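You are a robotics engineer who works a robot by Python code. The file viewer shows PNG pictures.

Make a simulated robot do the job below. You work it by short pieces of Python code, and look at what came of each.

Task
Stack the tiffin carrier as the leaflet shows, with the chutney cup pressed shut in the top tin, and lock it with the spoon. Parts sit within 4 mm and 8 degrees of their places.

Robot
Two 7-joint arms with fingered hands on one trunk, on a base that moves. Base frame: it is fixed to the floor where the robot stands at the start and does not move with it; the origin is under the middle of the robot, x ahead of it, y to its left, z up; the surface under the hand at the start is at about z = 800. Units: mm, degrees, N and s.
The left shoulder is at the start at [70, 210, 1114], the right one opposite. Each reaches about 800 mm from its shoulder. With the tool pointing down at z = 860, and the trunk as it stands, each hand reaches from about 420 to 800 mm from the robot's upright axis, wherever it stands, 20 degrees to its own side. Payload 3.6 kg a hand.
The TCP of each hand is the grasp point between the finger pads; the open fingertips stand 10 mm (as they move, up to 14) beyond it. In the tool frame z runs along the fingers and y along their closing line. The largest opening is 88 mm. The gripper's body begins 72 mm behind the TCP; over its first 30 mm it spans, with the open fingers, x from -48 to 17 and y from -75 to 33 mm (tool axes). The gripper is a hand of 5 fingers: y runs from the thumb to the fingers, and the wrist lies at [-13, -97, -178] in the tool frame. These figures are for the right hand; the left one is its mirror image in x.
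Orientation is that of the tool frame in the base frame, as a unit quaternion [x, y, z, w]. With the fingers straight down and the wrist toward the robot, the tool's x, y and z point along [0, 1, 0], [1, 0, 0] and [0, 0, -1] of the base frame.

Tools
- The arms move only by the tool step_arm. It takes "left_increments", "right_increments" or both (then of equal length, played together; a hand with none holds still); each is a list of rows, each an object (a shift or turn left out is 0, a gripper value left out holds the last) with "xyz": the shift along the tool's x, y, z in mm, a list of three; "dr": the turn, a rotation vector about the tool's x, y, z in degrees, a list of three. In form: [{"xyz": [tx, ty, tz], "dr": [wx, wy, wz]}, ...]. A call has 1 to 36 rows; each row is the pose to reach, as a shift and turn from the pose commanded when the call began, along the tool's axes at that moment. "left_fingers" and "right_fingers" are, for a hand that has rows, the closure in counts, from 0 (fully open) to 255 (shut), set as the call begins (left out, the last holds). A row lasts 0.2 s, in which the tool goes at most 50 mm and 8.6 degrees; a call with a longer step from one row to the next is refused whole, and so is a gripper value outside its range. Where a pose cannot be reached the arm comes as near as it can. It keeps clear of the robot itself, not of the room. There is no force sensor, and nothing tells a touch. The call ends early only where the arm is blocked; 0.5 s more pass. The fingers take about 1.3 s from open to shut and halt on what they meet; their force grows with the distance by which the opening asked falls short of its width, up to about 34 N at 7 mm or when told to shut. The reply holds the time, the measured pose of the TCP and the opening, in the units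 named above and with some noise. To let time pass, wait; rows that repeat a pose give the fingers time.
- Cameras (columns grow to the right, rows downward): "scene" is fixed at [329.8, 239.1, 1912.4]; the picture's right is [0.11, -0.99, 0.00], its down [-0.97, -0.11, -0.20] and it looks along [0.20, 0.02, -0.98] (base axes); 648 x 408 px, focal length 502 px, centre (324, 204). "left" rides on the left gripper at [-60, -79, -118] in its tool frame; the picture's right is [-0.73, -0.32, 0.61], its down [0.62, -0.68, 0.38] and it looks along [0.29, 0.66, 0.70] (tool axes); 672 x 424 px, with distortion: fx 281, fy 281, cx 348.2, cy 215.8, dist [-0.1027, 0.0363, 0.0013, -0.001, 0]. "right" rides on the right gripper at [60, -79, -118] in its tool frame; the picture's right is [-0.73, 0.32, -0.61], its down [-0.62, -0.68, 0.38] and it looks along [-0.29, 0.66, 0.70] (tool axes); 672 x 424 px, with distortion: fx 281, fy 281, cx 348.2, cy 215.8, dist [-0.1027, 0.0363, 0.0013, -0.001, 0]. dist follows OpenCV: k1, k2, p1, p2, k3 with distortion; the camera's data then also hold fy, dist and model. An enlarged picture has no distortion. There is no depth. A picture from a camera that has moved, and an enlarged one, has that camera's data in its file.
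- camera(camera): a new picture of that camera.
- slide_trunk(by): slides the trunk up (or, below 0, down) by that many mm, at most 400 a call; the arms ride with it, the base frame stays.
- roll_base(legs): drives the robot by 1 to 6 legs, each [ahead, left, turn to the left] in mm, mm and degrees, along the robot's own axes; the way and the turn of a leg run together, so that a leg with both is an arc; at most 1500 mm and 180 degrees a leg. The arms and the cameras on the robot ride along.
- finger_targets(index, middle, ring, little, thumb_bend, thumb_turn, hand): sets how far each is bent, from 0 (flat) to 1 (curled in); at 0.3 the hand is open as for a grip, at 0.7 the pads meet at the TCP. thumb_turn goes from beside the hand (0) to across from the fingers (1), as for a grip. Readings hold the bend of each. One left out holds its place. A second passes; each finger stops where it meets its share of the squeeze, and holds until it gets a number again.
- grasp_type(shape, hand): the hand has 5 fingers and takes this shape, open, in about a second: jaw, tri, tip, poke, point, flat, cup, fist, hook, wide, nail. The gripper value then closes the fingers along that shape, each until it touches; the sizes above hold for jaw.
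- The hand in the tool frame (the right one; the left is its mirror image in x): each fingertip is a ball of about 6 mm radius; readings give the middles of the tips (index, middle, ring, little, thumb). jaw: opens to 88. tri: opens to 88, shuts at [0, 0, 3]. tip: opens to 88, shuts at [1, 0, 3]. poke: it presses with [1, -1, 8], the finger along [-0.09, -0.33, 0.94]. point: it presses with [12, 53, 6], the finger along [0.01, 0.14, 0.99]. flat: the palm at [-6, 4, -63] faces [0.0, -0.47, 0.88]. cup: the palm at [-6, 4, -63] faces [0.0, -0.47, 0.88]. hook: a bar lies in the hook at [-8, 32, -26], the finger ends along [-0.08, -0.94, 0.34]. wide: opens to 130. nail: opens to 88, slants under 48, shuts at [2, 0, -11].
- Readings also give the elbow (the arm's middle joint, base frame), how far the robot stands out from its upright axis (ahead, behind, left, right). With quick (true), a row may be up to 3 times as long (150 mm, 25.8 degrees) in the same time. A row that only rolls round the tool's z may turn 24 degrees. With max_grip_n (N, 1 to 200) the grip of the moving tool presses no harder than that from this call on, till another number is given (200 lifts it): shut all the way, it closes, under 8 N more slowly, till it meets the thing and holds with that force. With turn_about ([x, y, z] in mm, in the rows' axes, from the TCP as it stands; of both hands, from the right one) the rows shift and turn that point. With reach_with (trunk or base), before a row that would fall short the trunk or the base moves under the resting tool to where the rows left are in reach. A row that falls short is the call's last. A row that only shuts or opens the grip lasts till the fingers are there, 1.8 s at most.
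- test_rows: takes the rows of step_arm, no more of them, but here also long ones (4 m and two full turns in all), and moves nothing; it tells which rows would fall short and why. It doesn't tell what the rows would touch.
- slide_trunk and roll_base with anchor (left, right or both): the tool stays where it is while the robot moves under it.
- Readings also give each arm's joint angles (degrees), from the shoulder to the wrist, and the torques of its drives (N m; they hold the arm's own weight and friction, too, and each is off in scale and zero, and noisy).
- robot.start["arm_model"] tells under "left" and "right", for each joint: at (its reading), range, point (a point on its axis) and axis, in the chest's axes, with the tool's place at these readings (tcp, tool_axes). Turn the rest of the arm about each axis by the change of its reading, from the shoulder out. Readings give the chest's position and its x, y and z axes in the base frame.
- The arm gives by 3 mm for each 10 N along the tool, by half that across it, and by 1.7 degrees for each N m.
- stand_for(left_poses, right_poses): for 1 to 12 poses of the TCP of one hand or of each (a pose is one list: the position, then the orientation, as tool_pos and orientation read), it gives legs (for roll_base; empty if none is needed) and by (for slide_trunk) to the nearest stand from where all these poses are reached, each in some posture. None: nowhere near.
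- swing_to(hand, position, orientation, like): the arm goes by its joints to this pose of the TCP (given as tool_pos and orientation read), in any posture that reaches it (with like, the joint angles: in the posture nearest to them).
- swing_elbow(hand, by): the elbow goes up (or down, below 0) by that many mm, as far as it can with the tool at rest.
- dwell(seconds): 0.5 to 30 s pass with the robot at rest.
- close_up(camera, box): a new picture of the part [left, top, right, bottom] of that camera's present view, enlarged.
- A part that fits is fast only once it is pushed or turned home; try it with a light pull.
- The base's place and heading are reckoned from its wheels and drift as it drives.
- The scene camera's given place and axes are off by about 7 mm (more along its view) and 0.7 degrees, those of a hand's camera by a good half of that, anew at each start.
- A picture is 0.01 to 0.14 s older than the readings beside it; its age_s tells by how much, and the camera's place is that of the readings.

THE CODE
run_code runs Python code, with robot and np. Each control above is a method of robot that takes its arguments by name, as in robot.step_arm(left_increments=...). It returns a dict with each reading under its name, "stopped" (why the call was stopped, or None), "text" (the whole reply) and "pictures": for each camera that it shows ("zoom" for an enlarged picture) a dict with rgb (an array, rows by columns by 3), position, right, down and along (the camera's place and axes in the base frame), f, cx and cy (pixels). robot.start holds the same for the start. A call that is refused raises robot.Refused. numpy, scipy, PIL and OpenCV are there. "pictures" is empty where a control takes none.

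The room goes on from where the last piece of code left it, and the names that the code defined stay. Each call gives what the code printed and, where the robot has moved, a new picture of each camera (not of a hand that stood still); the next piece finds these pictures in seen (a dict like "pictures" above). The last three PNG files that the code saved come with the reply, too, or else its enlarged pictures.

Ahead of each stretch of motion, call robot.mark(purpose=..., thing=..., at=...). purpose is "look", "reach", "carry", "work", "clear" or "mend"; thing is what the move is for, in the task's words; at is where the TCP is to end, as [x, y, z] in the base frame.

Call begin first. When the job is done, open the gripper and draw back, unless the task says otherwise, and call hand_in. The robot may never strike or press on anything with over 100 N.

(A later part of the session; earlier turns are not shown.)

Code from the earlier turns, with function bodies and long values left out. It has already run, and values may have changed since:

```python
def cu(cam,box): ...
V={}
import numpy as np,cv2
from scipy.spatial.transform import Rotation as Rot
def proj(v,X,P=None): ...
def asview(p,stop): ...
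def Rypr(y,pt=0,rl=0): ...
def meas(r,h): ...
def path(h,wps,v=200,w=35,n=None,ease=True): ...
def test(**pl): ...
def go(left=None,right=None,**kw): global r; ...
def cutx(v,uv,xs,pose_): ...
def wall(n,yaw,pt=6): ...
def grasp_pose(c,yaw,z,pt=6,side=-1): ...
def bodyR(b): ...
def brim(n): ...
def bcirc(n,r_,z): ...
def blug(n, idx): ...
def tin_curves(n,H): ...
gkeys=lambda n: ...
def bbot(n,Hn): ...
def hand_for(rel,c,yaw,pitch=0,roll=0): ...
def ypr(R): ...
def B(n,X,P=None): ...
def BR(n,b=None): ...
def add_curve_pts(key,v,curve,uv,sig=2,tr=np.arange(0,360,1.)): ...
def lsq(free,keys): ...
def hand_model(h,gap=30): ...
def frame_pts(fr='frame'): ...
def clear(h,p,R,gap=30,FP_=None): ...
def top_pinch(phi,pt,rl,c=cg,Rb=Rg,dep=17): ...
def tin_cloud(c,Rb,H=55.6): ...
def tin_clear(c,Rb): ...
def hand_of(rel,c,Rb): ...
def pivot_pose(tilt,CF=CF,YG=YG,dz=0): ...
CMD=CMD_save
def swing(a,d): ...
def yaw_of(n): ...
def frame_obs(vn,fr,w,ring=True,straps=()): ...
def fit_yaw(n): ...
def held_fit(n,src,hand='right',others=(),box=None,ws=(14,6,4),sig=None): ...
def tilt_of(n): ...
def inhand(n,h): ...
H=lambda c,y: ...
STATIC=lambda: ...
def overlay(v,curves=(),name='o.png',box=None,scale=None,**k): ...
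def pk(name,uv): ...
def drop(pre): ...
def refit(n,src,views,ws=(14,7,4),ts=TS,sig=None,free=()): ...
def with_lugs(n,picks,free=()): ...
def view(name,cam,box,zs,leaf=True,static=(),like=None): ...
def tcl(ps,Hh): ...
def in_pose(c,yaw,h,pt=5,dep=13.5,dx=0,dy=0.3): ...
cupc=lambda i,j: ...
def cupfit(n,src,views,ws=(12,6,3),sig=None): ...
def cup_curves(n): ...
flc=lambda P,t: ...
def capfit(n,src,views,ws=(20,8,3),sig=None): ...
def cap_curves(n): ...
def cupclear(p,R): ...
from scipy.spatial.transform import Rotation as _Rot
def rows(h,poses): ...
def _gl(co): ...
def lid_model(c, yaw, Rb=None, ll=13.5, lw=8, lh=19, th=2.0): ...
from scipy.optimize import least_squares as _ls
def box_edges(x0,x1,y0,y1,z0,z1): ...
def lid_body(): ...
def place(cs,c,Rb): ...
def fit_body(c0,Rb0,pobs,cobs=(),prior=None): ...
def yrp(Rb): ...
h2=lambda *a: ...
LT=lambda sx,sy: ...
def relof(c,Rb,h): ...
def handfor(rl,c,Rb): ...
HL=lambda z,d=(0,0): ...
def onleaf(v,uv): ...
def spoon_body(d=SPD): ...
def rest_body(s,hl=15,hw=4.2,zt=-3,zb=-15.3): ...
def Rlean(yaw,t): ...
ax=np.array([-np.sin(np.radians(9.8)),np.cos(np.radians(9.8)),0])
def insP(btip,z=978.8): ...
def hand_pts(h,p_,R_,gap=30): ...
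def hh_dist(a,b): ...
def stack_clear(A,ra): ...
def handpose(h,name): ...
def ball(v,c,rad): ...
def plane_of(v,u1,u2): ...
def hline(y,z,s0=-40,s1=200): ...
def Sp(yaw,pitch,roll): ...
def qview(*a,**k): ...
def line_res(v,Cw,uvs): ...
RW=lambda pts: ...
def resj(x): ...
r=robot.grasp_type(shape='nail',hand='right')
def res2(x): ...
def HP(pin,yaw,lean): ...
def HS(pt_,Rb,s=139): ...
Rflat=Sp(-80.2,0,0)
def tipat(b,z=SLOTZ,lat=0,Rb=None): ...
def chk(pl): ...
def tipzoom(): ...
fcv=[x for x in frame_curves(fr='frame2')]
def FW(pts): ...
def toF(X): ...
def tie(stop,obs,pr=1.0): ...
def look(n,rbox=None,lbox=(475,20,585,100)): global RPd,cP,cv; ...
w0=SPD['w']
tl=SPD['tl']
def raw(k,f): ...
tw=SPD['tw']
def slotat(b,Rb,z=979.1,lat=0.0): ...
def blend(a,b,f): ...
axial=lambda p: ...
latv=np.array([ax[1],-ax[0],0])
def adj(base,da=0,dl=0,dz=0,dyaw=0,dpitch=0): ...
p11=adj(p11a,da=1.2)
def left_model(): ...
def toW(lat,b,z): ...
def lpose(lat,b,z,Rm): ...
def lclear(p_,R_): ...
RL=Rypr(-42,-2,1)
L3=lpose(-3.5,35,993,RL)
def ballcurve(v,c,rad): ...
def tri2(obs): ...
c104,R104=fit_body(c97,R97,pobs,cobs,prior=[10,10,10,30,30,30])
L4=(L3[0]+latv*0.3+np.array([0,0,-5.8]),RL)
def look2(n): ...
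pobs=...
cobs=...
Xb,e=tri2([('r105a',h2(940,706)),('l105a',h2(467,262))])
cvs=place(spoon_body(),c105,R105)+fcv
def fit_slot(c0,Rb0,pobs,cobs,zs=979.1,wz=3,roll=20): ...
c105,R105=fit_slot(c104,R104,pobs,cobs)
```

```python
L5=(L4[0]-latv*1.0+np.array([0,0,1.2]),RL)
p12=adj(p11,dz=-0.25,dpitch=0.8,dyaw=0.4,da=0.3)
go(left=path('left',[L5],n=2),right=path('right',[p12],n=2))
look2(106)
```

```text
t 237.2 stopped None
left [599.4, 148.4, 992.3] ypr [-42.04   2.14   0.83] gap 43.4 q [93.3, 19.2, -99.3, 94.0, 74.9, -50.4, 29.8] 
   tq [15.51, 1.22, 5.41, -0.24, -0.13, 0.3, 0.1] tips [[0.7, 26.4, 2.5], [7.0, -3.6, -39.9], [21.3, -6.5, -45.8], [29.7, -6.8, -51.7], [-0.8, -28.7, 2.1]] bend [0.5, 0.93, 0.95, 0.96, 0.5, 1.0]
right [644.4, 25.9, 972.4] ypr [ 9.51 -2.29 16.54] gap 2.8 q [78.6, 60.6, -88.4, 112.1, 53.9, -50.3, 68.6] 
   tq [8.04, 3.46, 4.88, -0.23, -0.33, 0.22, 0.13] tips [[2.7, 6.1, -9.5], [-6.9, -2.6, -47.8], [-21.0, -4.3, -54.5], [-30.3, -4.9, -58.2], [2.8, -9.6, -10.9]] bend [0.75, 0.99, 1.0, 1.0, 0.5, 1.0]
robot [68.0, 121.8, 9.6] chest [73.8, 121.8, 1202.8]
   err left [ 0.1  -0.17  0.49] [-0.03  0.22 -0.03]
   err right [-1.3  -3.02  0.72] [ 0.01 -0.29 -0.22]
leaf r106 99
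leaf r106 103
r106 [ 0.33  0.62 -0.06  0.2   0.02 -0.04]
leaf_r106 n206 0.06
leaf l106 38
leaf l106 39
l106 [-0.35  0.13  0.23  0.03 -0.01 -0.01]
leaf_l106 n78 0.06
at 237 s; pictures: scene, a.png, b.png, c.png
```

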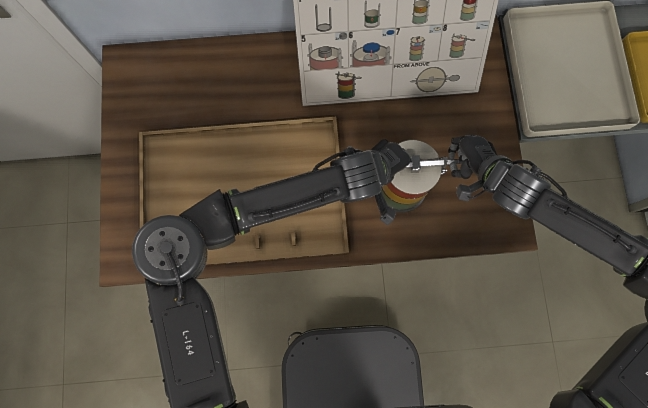

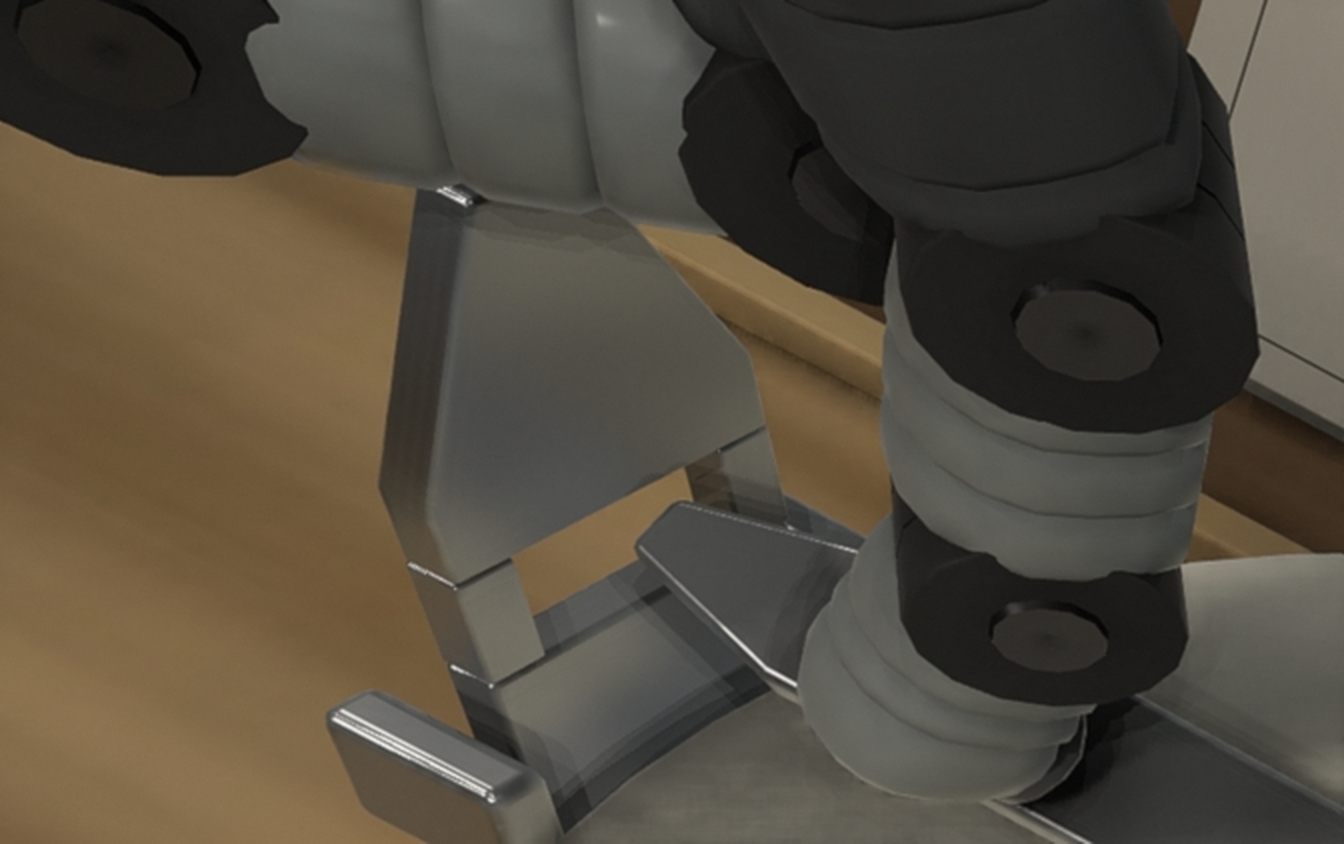

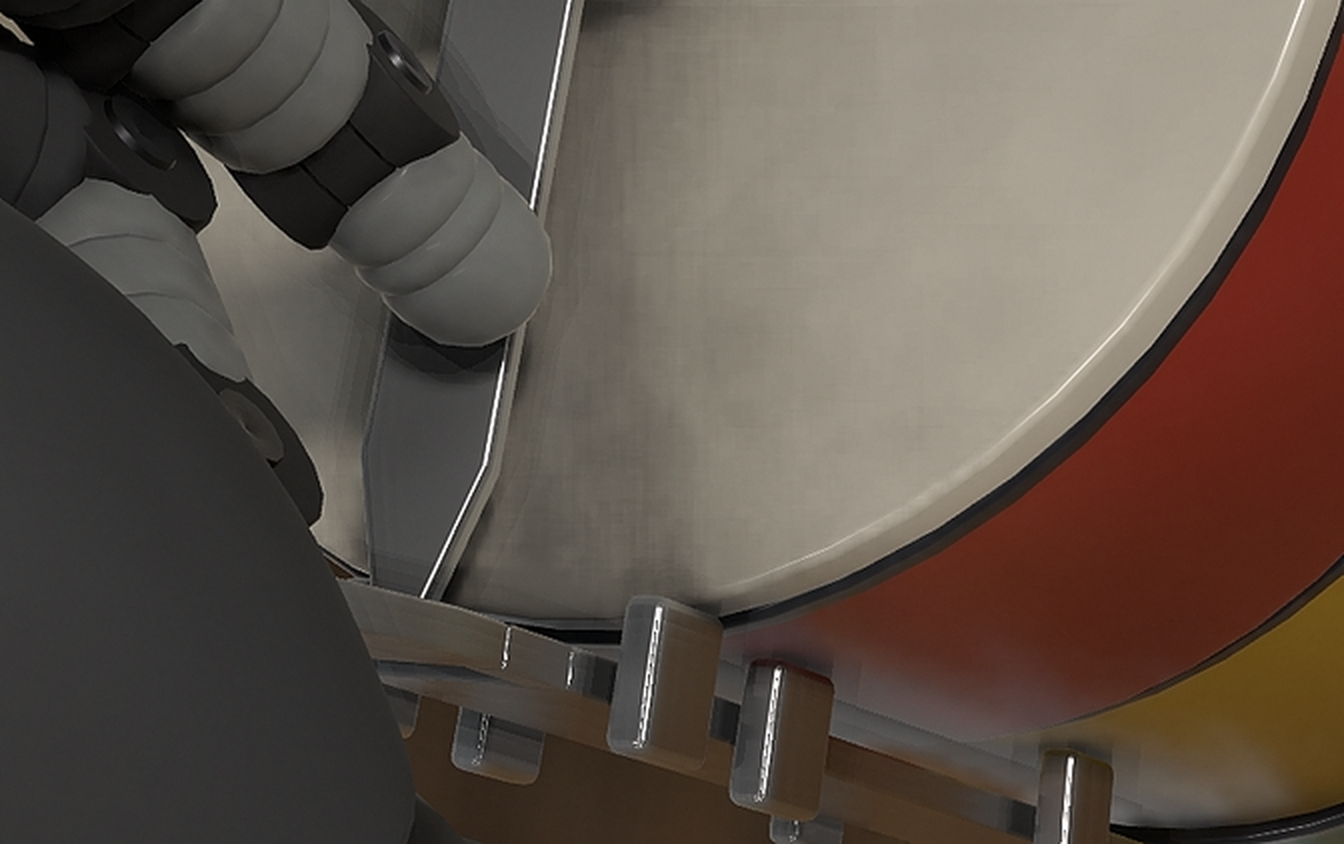

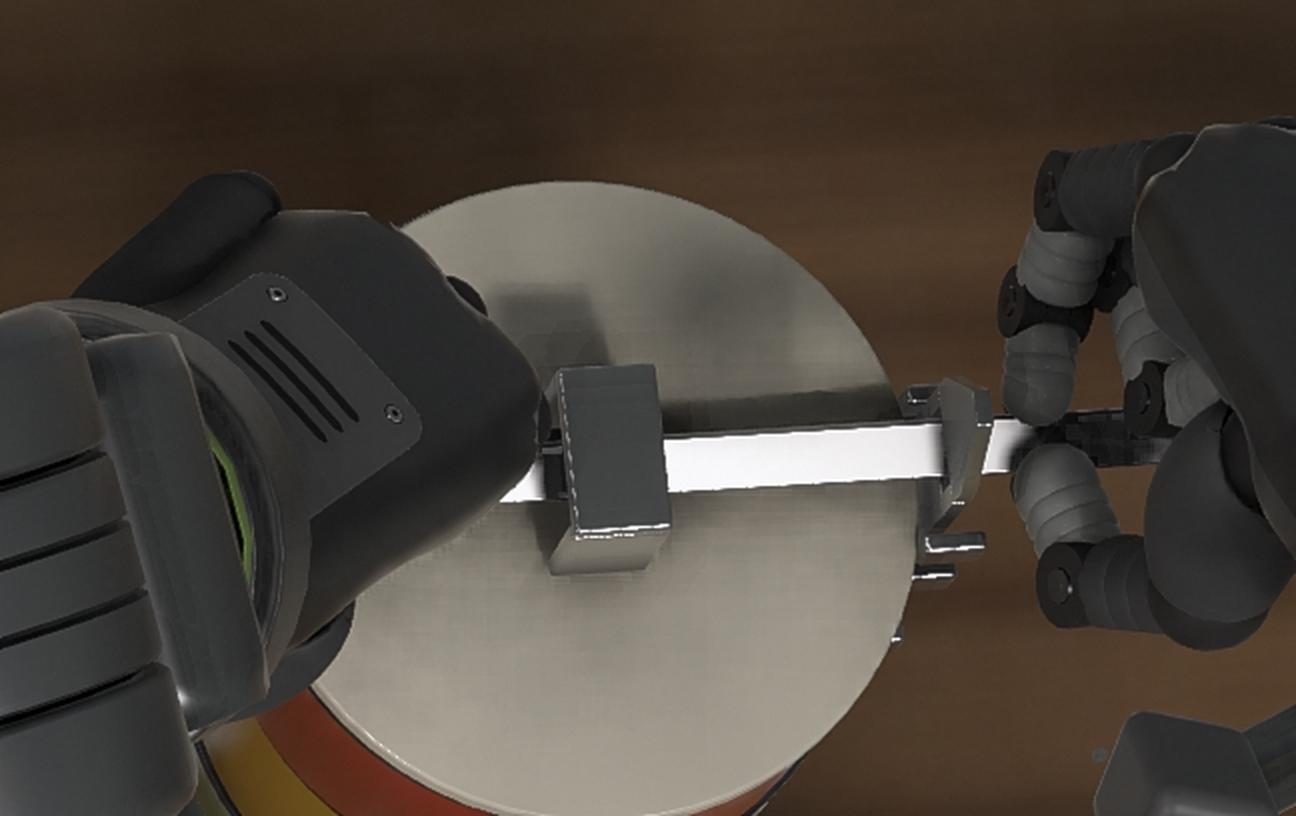

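```python
p13=adj(p12,da=5.4)
robot.mark(purpose='work',thing='spoon',at=[float(x) for x in p13[0]])
go(right=path('right',[p13],v=10))
look2(107)
```

```text
t 238.6 stopped None
right [643.9, 29.5, 973.1] ypr [ 9.53 -2.07 16.8 ] gap 2.9 q [78.6, 59.9, -88.3, 112.1, 53.6, -50.8, 69.2] 
   tq [7.81, -1.17, 4.63, 0.58, 0.03, 0.99, 0.27] tips [[2.7, 6.1, -9.5], [-6.9, -2.6, -47.8], [-21.0, -4.3, -54.5], [-30.3, -4.9, -58.2], [0.3, -9.8, -12.1]] bend [0.75, 0.99, 1.0, 1.0, 0.5, 1.0]
robot [68.0, 121.7, 9.6] chest [73.7, 121.4, 1203.4]
   err right [-0.88 -4.74  1.42] [ 0.23 -0.03 -0.18]
leaf r107 100
leaf r107 102
r107 [-0.08  0.22 -0.65  0.05  0.09 -0.  ]
leaf_r107 n204 0.04
leaf l107 39
leaf l107 39
l107 [-0.64  0.26  0.29  0.05  0.02 -0.01]
leaf_l107 n78 0.05
at 239 s; pictures: scene, right, a.png, b.png, c.png
```

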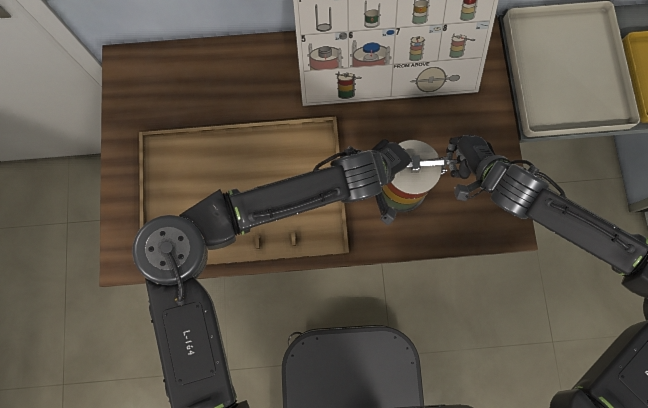

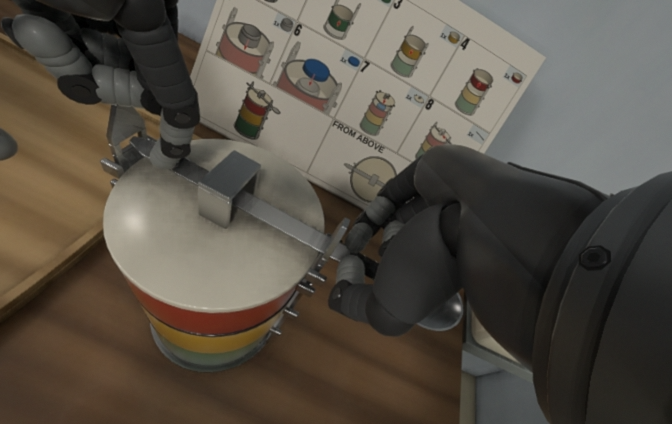

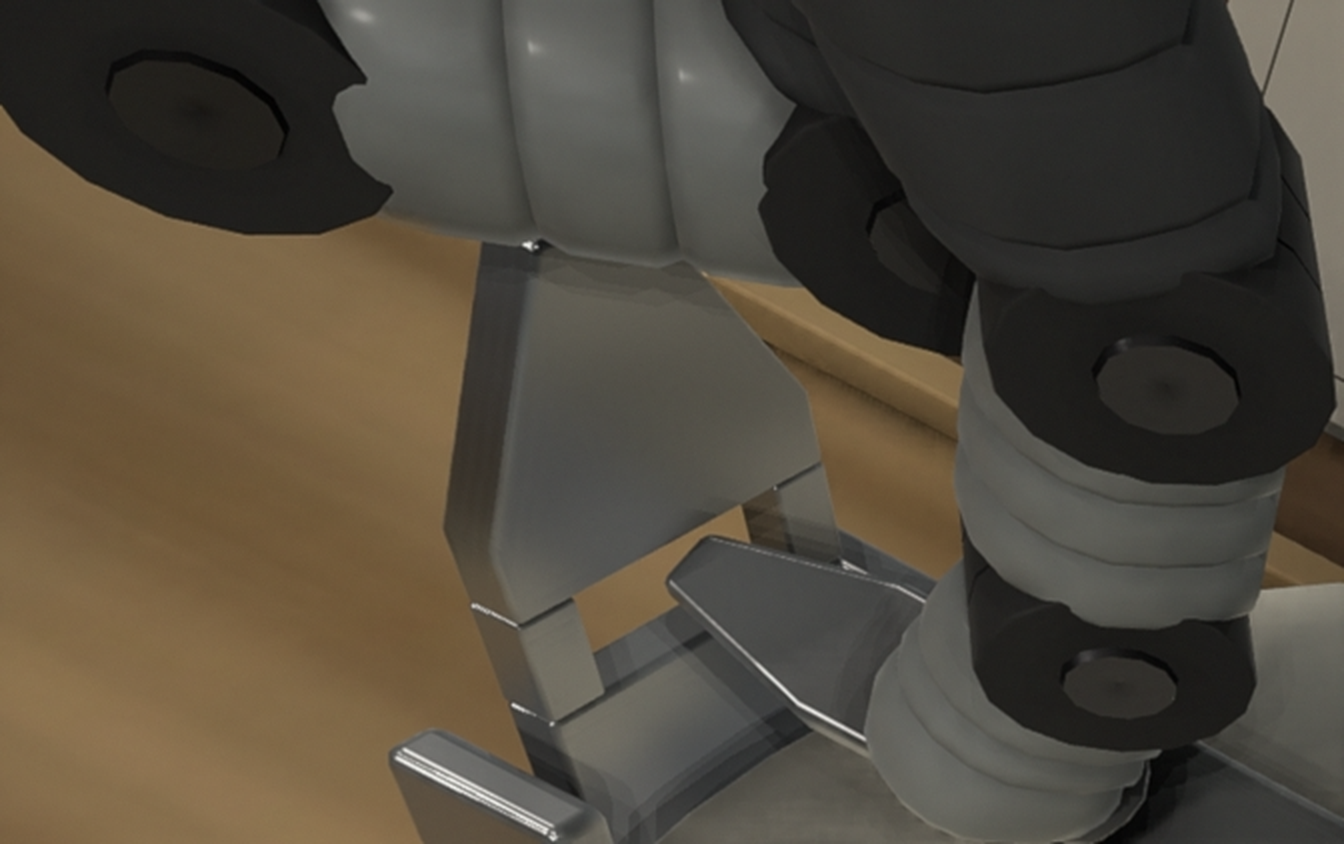

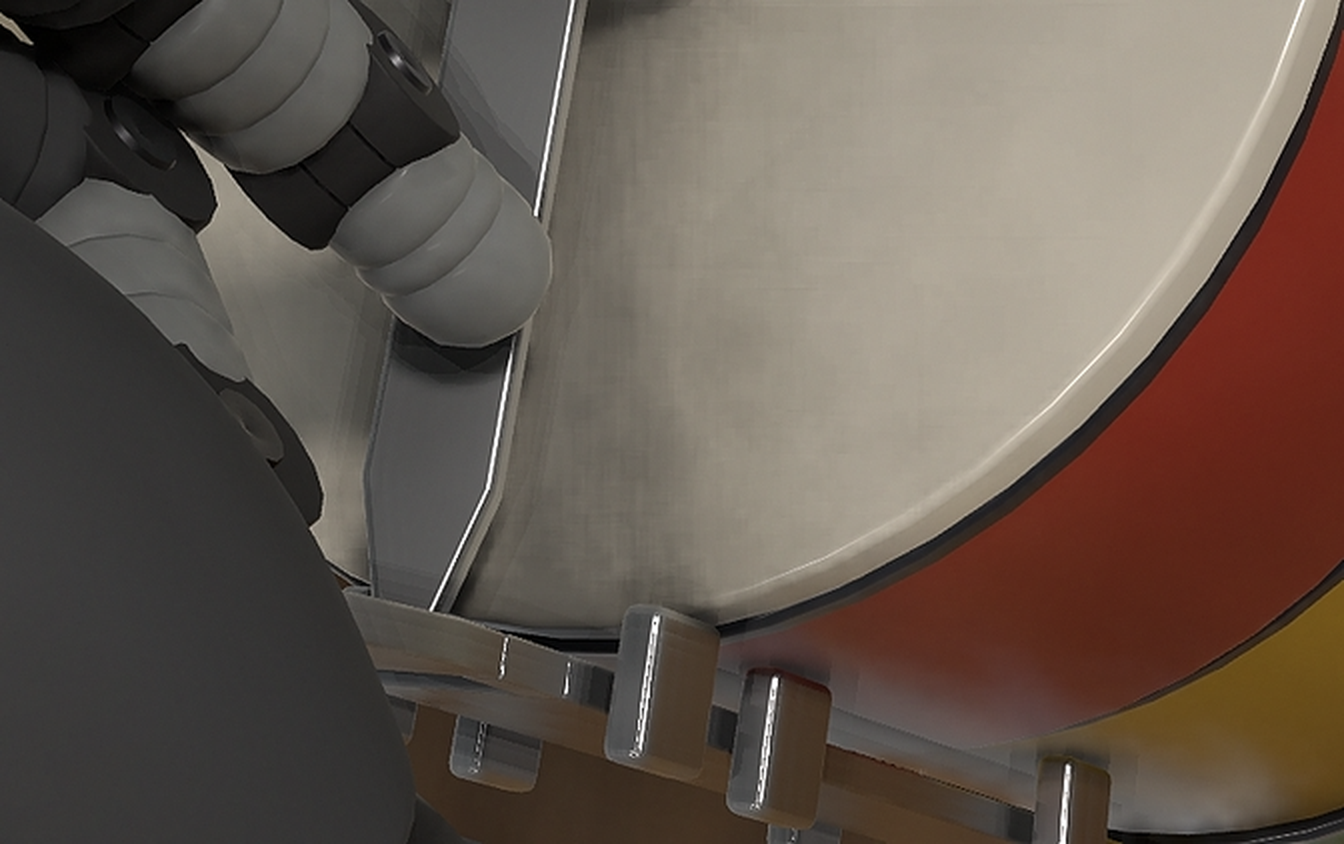

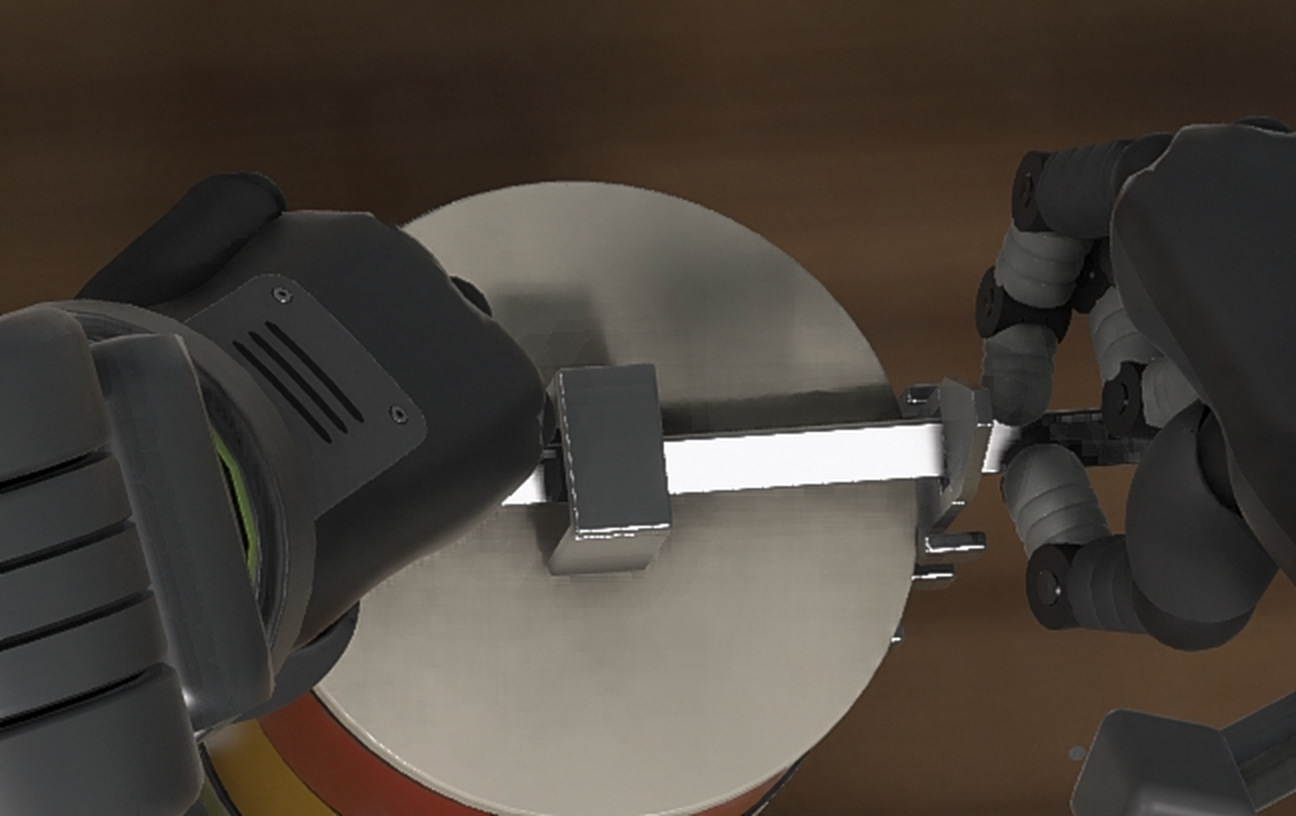

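```python
p14=adj(p13,da=2.8)
L6=(L5[0]+ax*2.8-latv*0.8,RL)
go(left=path('left',[L6],n=3),right=path('right',[p14],n=3))
look2(108)
```

```text
t 240.4 stopped None
left [597.9, 151.2, 991.7] ypr [-42.04   2.14   0.83] gap 43.4 q [93.3, 19.7, -99.3, 94.6, 74.8, -50.4, 29.9] 
   tq [14.97, 1.21, 5.36, -0.23, -0.14, 0.44, 0.03] tips [[0.7, 26.4, 2.5], [7.0, -3.6, -39.9], [21.3, -6.5, -45.8], [29.7, -6.8, -51.7], [-0.8, -28.7, 2.1]] bend [0.5, 0.93, 0.95, 0.96, 0.5, 1.0]
right [642.9, 35.0, 972.0] ypr [ 9.53 -2.07 16.8 ] gap 3.3 q [78.5, 59.3, -88.1, 112.4, 53.1, -51.3, 70.0] 
   tq [8.61, -0.14, 5.64, 0.71, -0.43, 0.96, 0.34] tips [[2.6, 6.5, -11.3], [-6.9, -2.6, -47.8], [-21.0, -4.3, -54.5], [-30.3, -4.9, -58.2], [1.9, -10.2, -10.8]] bend [0.75, 0.99, 1.0, 1.0, 0.5, 1.0]
robot [68.0, 121.8, 9.6] chest [74.0, 121.5, 1203.4]
   err left [-0.13  0.01 -0.11] [-0.03  0.22 -0.03]
   err right [-1.4  -2.    0.32] [ 0.23 -0.03 -0.18]
leaf r108 99
leaf r108 103
r108 [-0.45  0.02 -0.55  0.12  0.11 -0.04]
leaf_r108 n206 0.05
leaf l108 39
leaf l108 39
l108 [-0.54  0.3   0.35  0.03 -0.01  0.02]
leaf_l108 n78 0.06
at 240 s; pictures: scene, right, a.png, b.png, c.png
```

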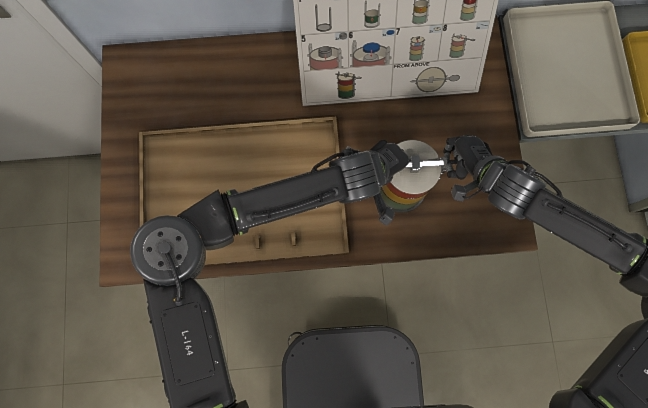

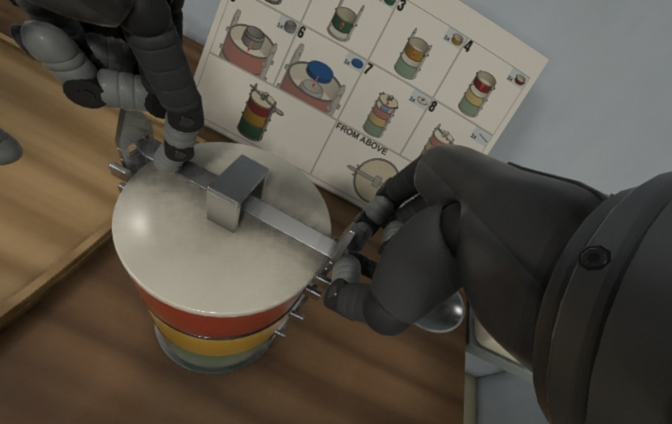

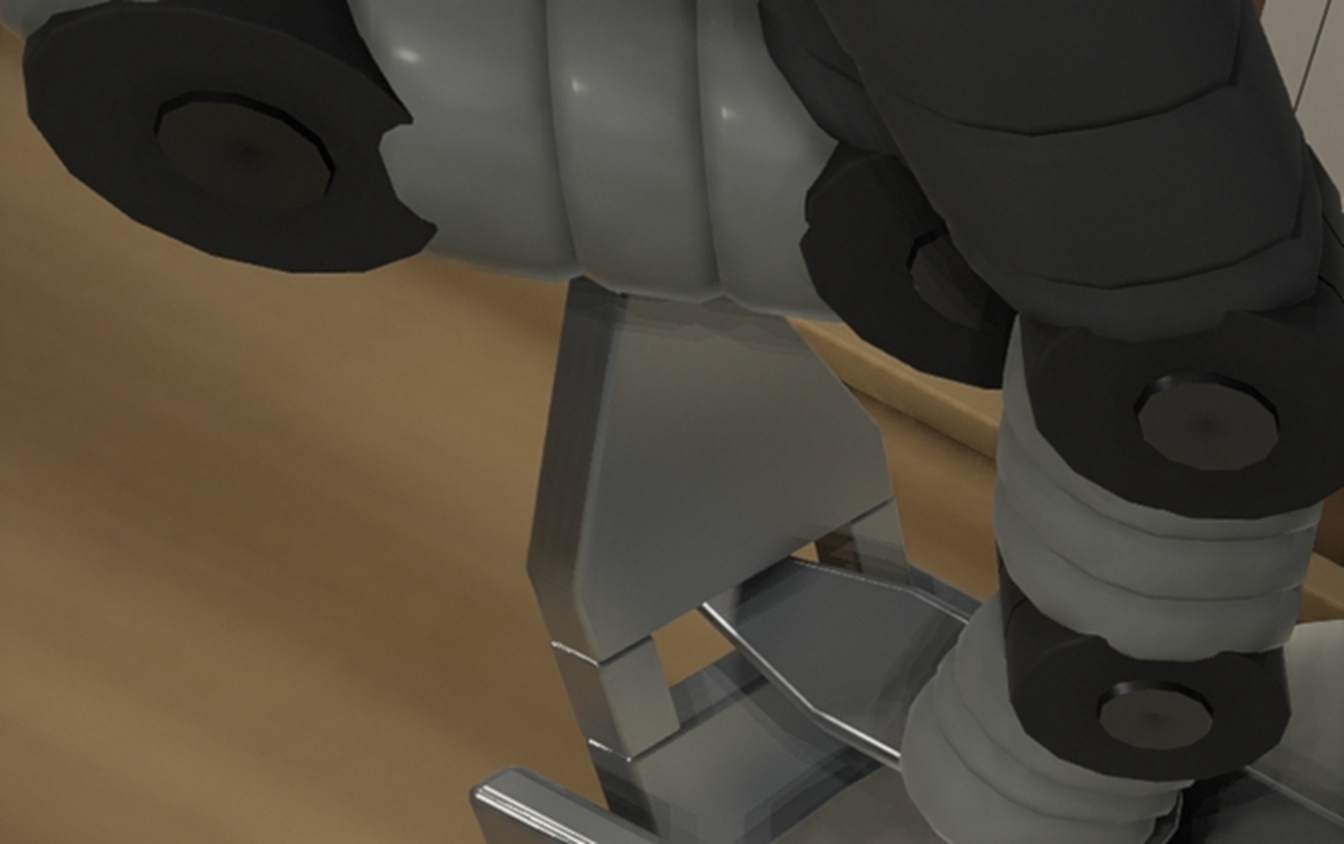

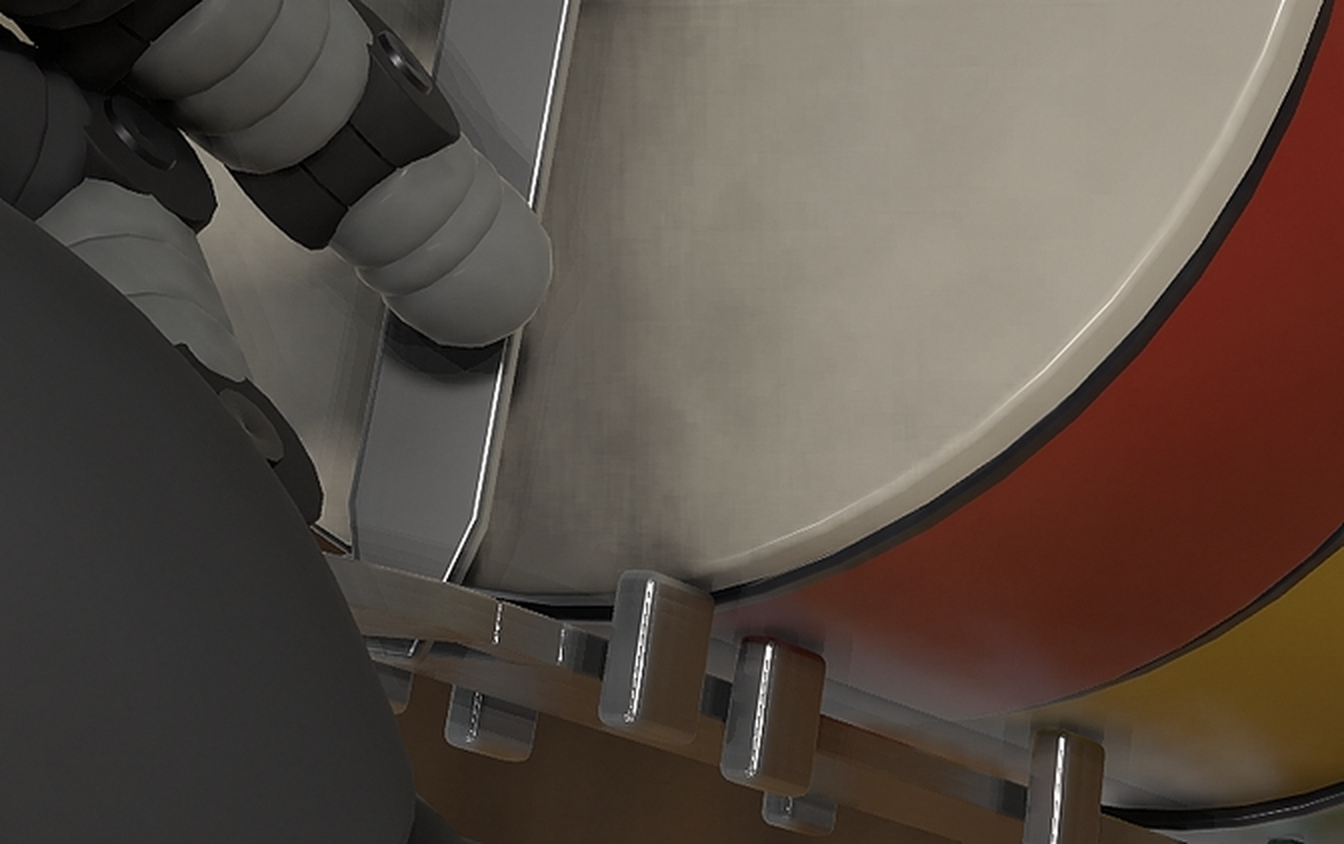

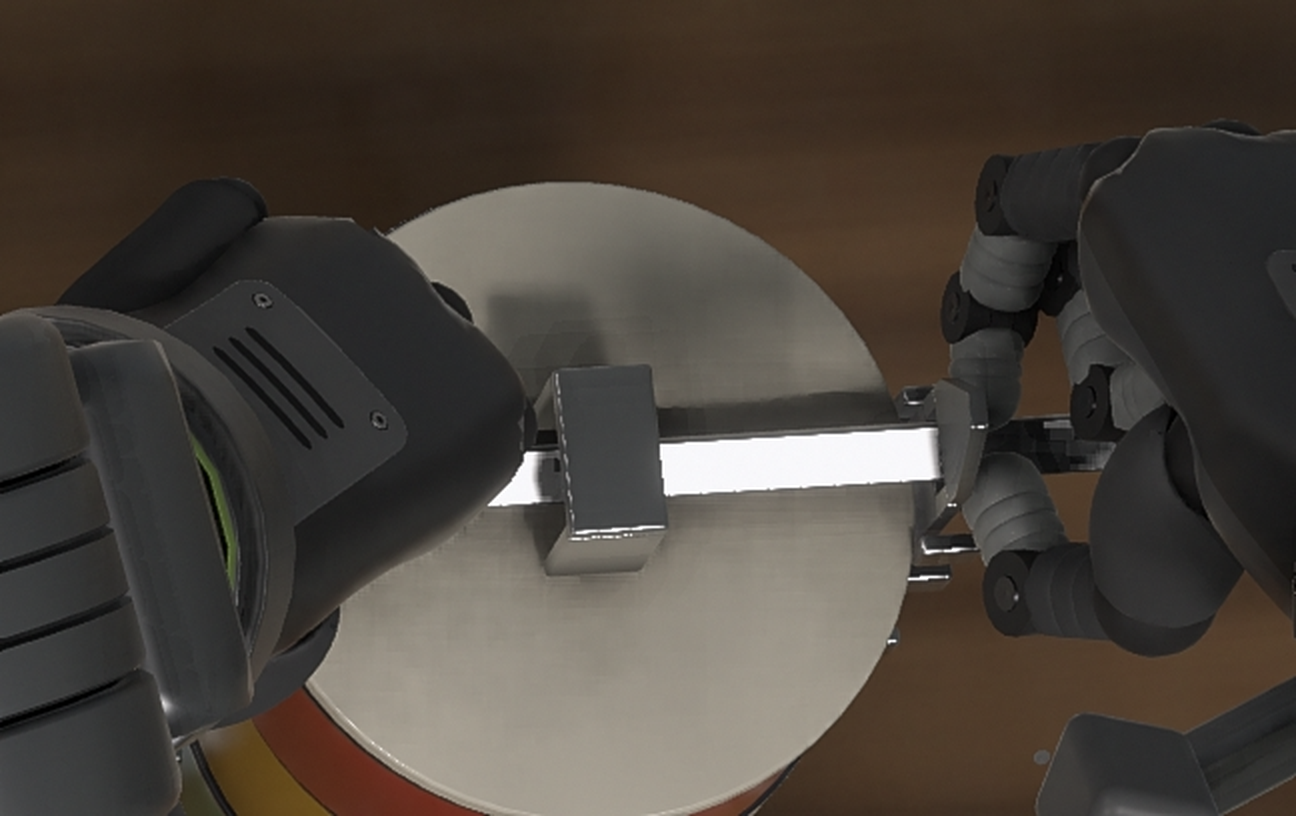

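```python
pin=np.array([2.8,-2,-11.0])
def rpose(lat,b,z,Rm): return (toW(lat,b,z)-Rm@pin,Rm)
print('pinch now',toF(p14[0]+p14[1]@pin))
RR=Rlean(9.8,16)
print(np.degrees(Rot.from_matrix(RR@p14[1].T).as_rotvec()))
ra=adj(p14,da=-1.0); 
plR=[adj(p14,da=-0.5),ra]
save=CMD['right']; CMD['right']=ra
plR+=path('right',[adj(p14,da=-14,dz=14),rpose(0.5,-130,1004,RR),rpose(0.5,-156,1000,RR)],v=90,w=20)
CMD['right']=save
La=(L6[0]+np.array([0,0,48])-ax*2,RL); Lb=lpose(-25,150,1045,Rypr(-36,6,-5)); Lc=(np.array([500,400,1010.]),Rypr(-25,18,-12))
plL=[CMD['left']]+path('left',[La,Lb,Lc],v=160,w=30)
print(len(plR),len(plL),[lclear(*x)[0] for x in plL[:9]])
print([np.round(toF(p_+R_@pin),1).tolist() for p_,R_ in plR])
n_=max(len(plL),len(plR))
t=test(left=plL+[plL[-1]]*(n_-len(plL)),right=plR+[plR[-1]]*(n_-len(plR)))
```

```text
pinch now [  1.91 -62.85 982.94]
[-0.91  1.88  0.07]
10 13 [7.7, 13.3, 18.3, 27.7, 44.0, 68.9, 95.3, 121.5, 148.8]
[[1.9, -63.3, 982.9], [1.9, -63.8, 982.9], [1.9, -69.5, 989.0], [1.7, -80.9, 994.6], [1.4, -94.4, 999.1], [1.1, -109.2, 1001.2], [0.8, -124.1, 1002.3], [0.6, -138.9, 1002.2], [0.5, -150.1, 1000.9], [0.5, -156.0, 1000.0]]
every row is in reach
left fingertips at the last pose, as now bent (base frame): [[523.0, 388.0, 1015.0], [492.0, 420.0, 1044.0], [496.0, 435.0, 1047.0], [498.0, 445.0, 1050.0], [474.0, 410.0, 999.0]]
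right fingertips at the last pose, as now bent (base frame): [[663.0, -55.0, 1001.0], [659.0, -76.0, 1033.0], [659.0, -91.0, 1035.0], [660.0, -101.0, 1037.0], [648.0, -59.0, 1000.0]]
at 240 s; pictures: scene
```

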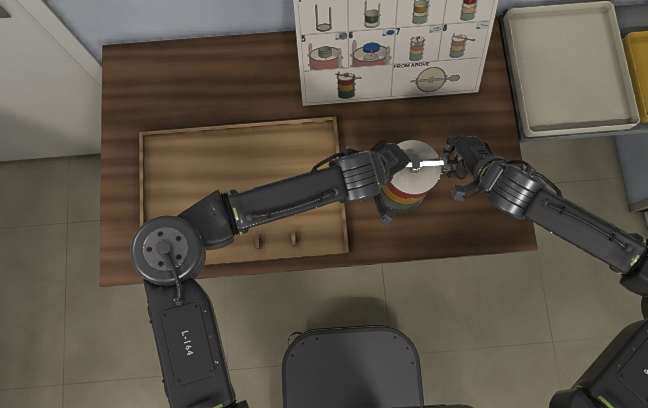

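```python
robot.mark(purpose='reach',thing='spoon',at=[float(x) for x in plR[-1][0]])
go(left=[CMD['left']]+plL,right=plR,right_fingers=185)
qview('r109','right',[20,20,672,340],2.6,like='r91')
V['r109a']=asview(cu('right',[20,90,380,317]),'r109')
V['s109']=asview(cu('scene',[368,120,496,200]),'s0')
V['s109a']=asview(cu('scene',[365,125,473,193]),'s0')
raw('r109a','a.png'); raw('s109','b.png')
```

```text
t 245.2 stopped None
left [499.3, 399.4, 1010.9] ypr [-25.15 -18.07 -11.95] gap 43.4 q [86.8, 79.5, -98.3, 123.9, 85.5, -24.5, 10.7] 
   tq [7.33, 0.74, 4.79, 0.84, -0.01, 0.72, 0.08] tips [[0.7, 26.4, 2.5], [7.0, -3.6, -39.9], [21.3, -6.5, -45.8], [29.7, -6.8, -51.7], [-0.8, -28.7, 2.1]] bend [0.5, 0.93, 0.95, 0.96, 0.5, 1.0]
right [656.2, -54.2, 989.2] ypr [ 9.72 -0.22 15.98] gap 25.2 q [81.1, 70.1, -87.3, 107.4, 70.2, -47.6, 49.2] 
   tq [8.05, 2.02, 5.72, -0.51, -0.29, 0.57, 0.17] tips [[1.9, 18.1, -11.6], [-6.7, -2.5, -38.9], [-20.7, -4.7, -47.6], [-31.4, -5.7, -53.2], [1.1, -18.6, -11.3]] bend [0.7, 0.93, 0.95, 0.97, 0.5, 1.0]
robot [68.0, 121.8, 9.6] chest [73.0, 122.4, 1202.8]
   err left [-0.7 -0.6  0.9] [ 0.01 -0.09 -0.13]
   err right [-2.19  1.01  0.55] [ 0.01 -0.22 -0.08]
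leaf r109 95
leaf r109 98
r109 [-1.   -0.13  0.54  0.12  0.04  0.02]
leaf_r109 n196 0.05
at 245 s; pictures: scene, right, left, a.png, b.png
```

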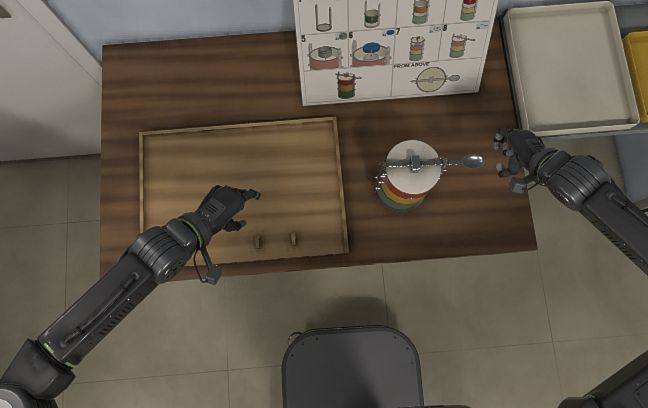

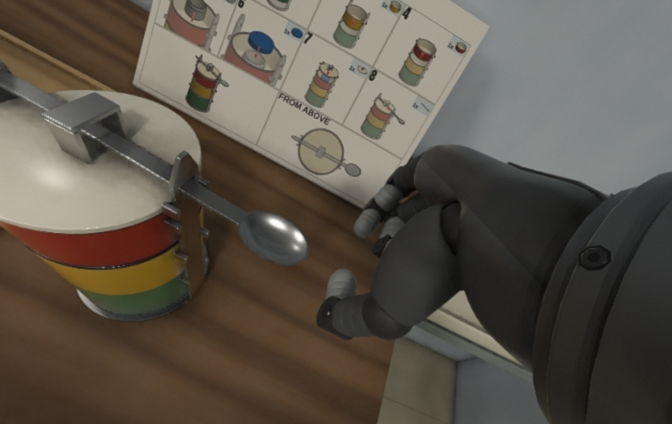

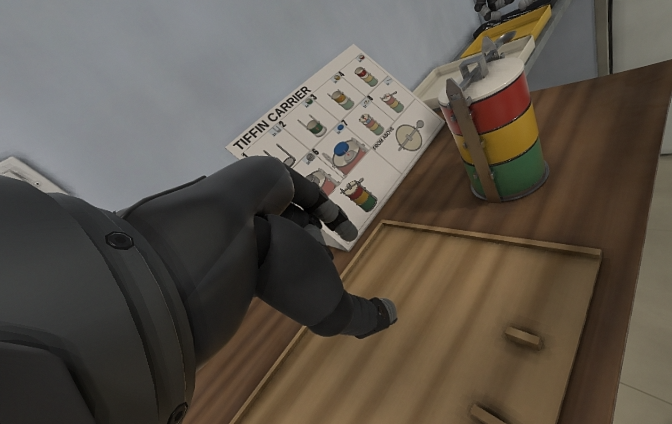

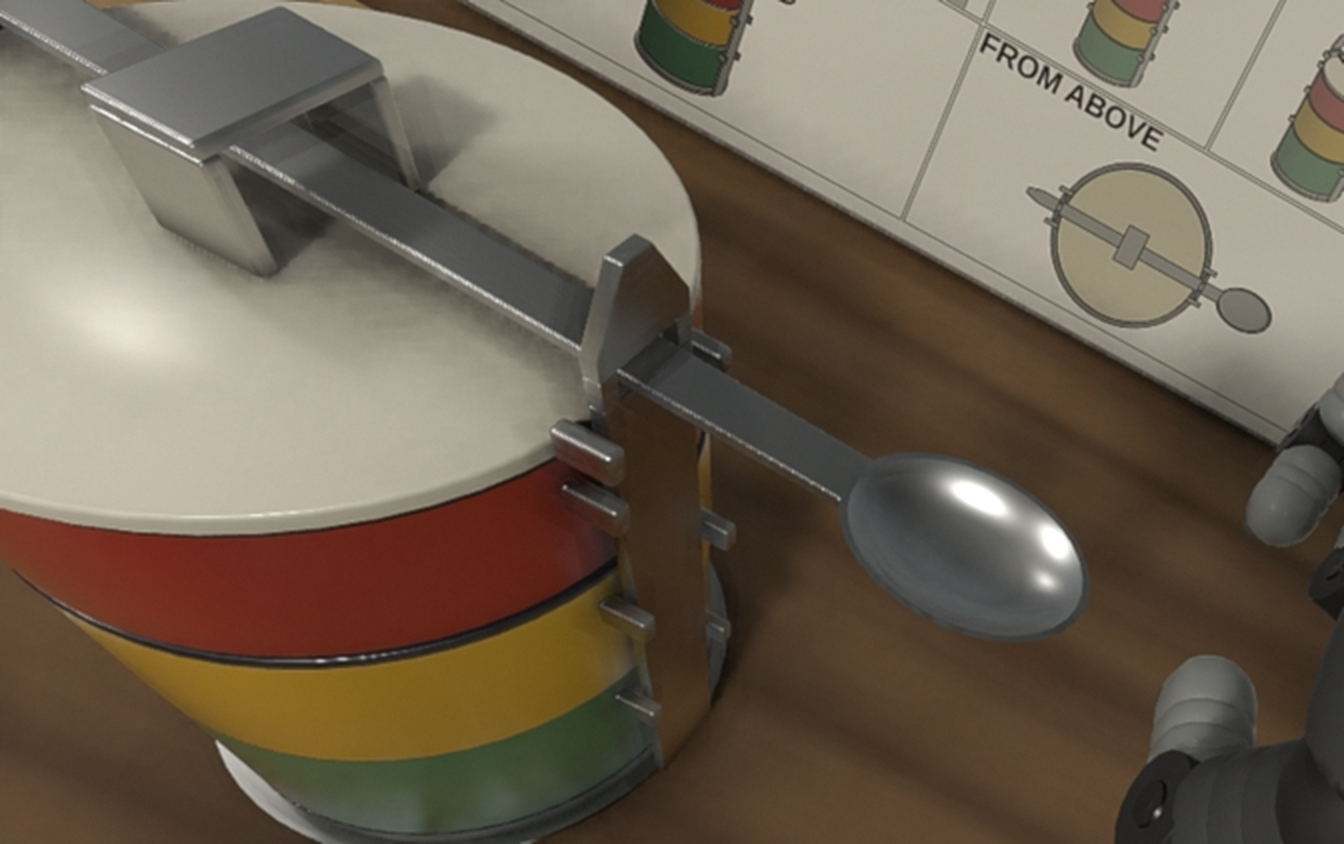

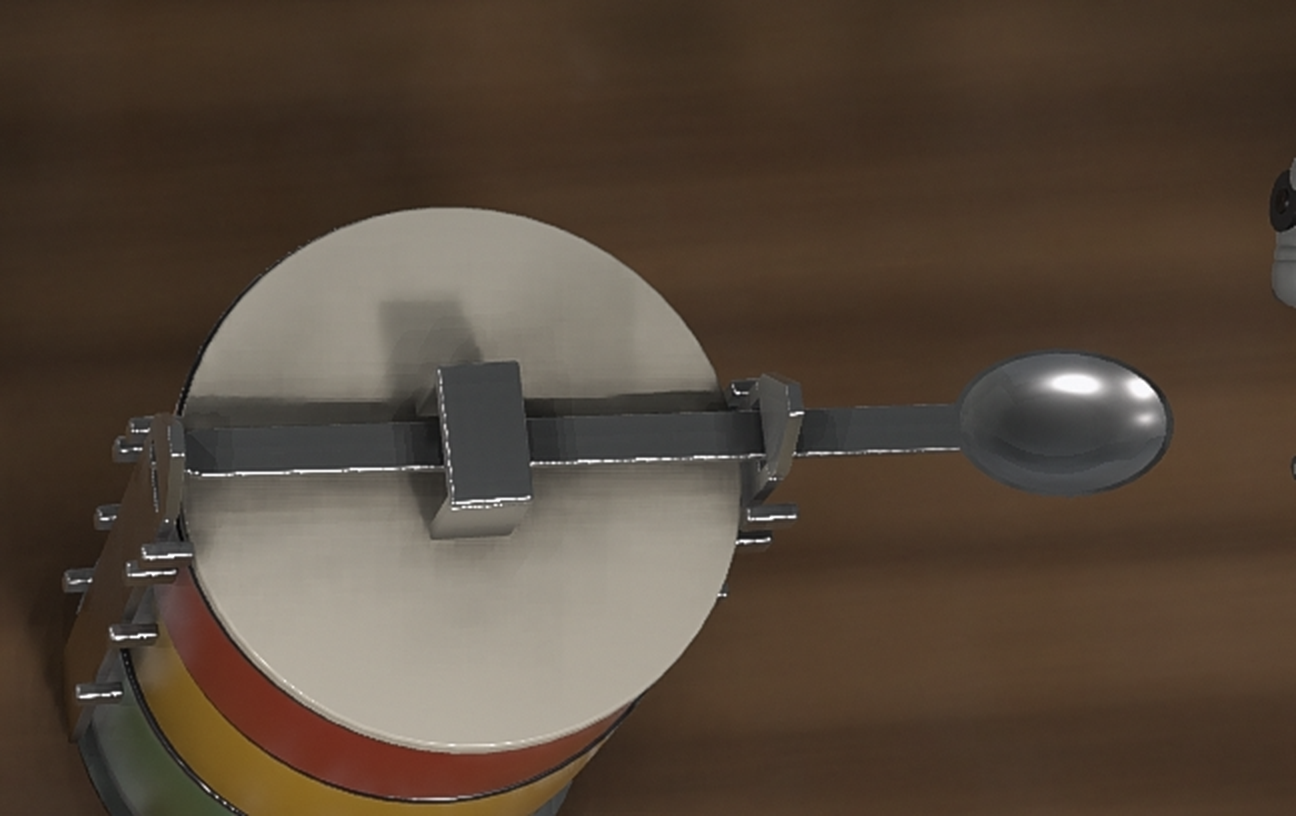

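```python
Cb=spoon_body()[2]
cobs=[('r109a',Cb,[h2(842,510),h2(905,453),h2(1000,467),h2(1088,580),h2(1010,640),h2(900,598)]),
      ('s109',Cb,[h2(958,424),h2(1062,350),h2(1173,421),h2(1065,495),h2(1140,372),h2(1140,473),h2(985,375),h2(985,470)]),
      ('r109a',hline(-w0,0,0,157),[h2(20,25),h2(260,162),h2(570,345),h2(700,420),h2(830,494)]),
      ('s109',hline(-w0,0,0,157),[h2(220,476),h2(600,463),h2(940,451)]),
      ('s109',hline(w0,0,0,157),[h2(230,426),h2(600,415),h2(940,404)])]
c109,R109=fit_body(toW(0.5,62,978.3),Rflat,[],cobs,prior=[5,5,1,3,3,3])
for s in (0,57,120,157.3,199.3): print(s,np.round(toF(c109+R109@[s,0,-1.5]),2))
print(yrp(R109))
p_,R_=meas(r,'right')
for i,uv in ((0,(1290,500)),(4,(1207,703))):
    X=p_+R_@np.array(r['right_fingertips'][i]); print(np.round(toF(X),1),proj(V['r109a'],X[None])*2)
cvs=place(spoon_body(),c109,R109)+fcv
overlay(V['r109a'],cvs+[ballcurve(V['r109a'],p_+R_@np.array(r['right_fingertips'][i]),5.8) for i in (0,4)],'a.png',[0,0,672,424],2)
overlay(V['s109'],cvs,'b.png',[0,0,648,408],2)
V['r109c']=asview(cu('right',[272,120,384,191]),'r109'); raw('r109c','c.png')
```

```text
res [-0.12  0.    1.01  0.03  0.15 -0.29 -0.   -0.26 -0.04 -0.2  -0.18 -0.74 -0.54  0.1  -0.1  -0.42  0.22  0.18 -0.03  0.33  0.23  0.07 -0.19  0.02  0.03  0.12
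  0.02  0.72  0.08  0.13 -0.08]
0 [  3.54  62.1  980.42]
57 [  2.27   5.13 979.  ]
120 [  0.87 -57.83 977.43]
157.3 [  0.04 -95.11 976.5 ]
199.3 [  -0.89 -137.09  975.45]
[-81.48   1.43  -1.77]
[  18.6 -155.7 1000.9] [[1272.54  505.  ]]
[ -18.1 -156.3 1000.3] [[1197.14  700.02]]
at 245 s; pictures: a.png, b.png, c.png
```

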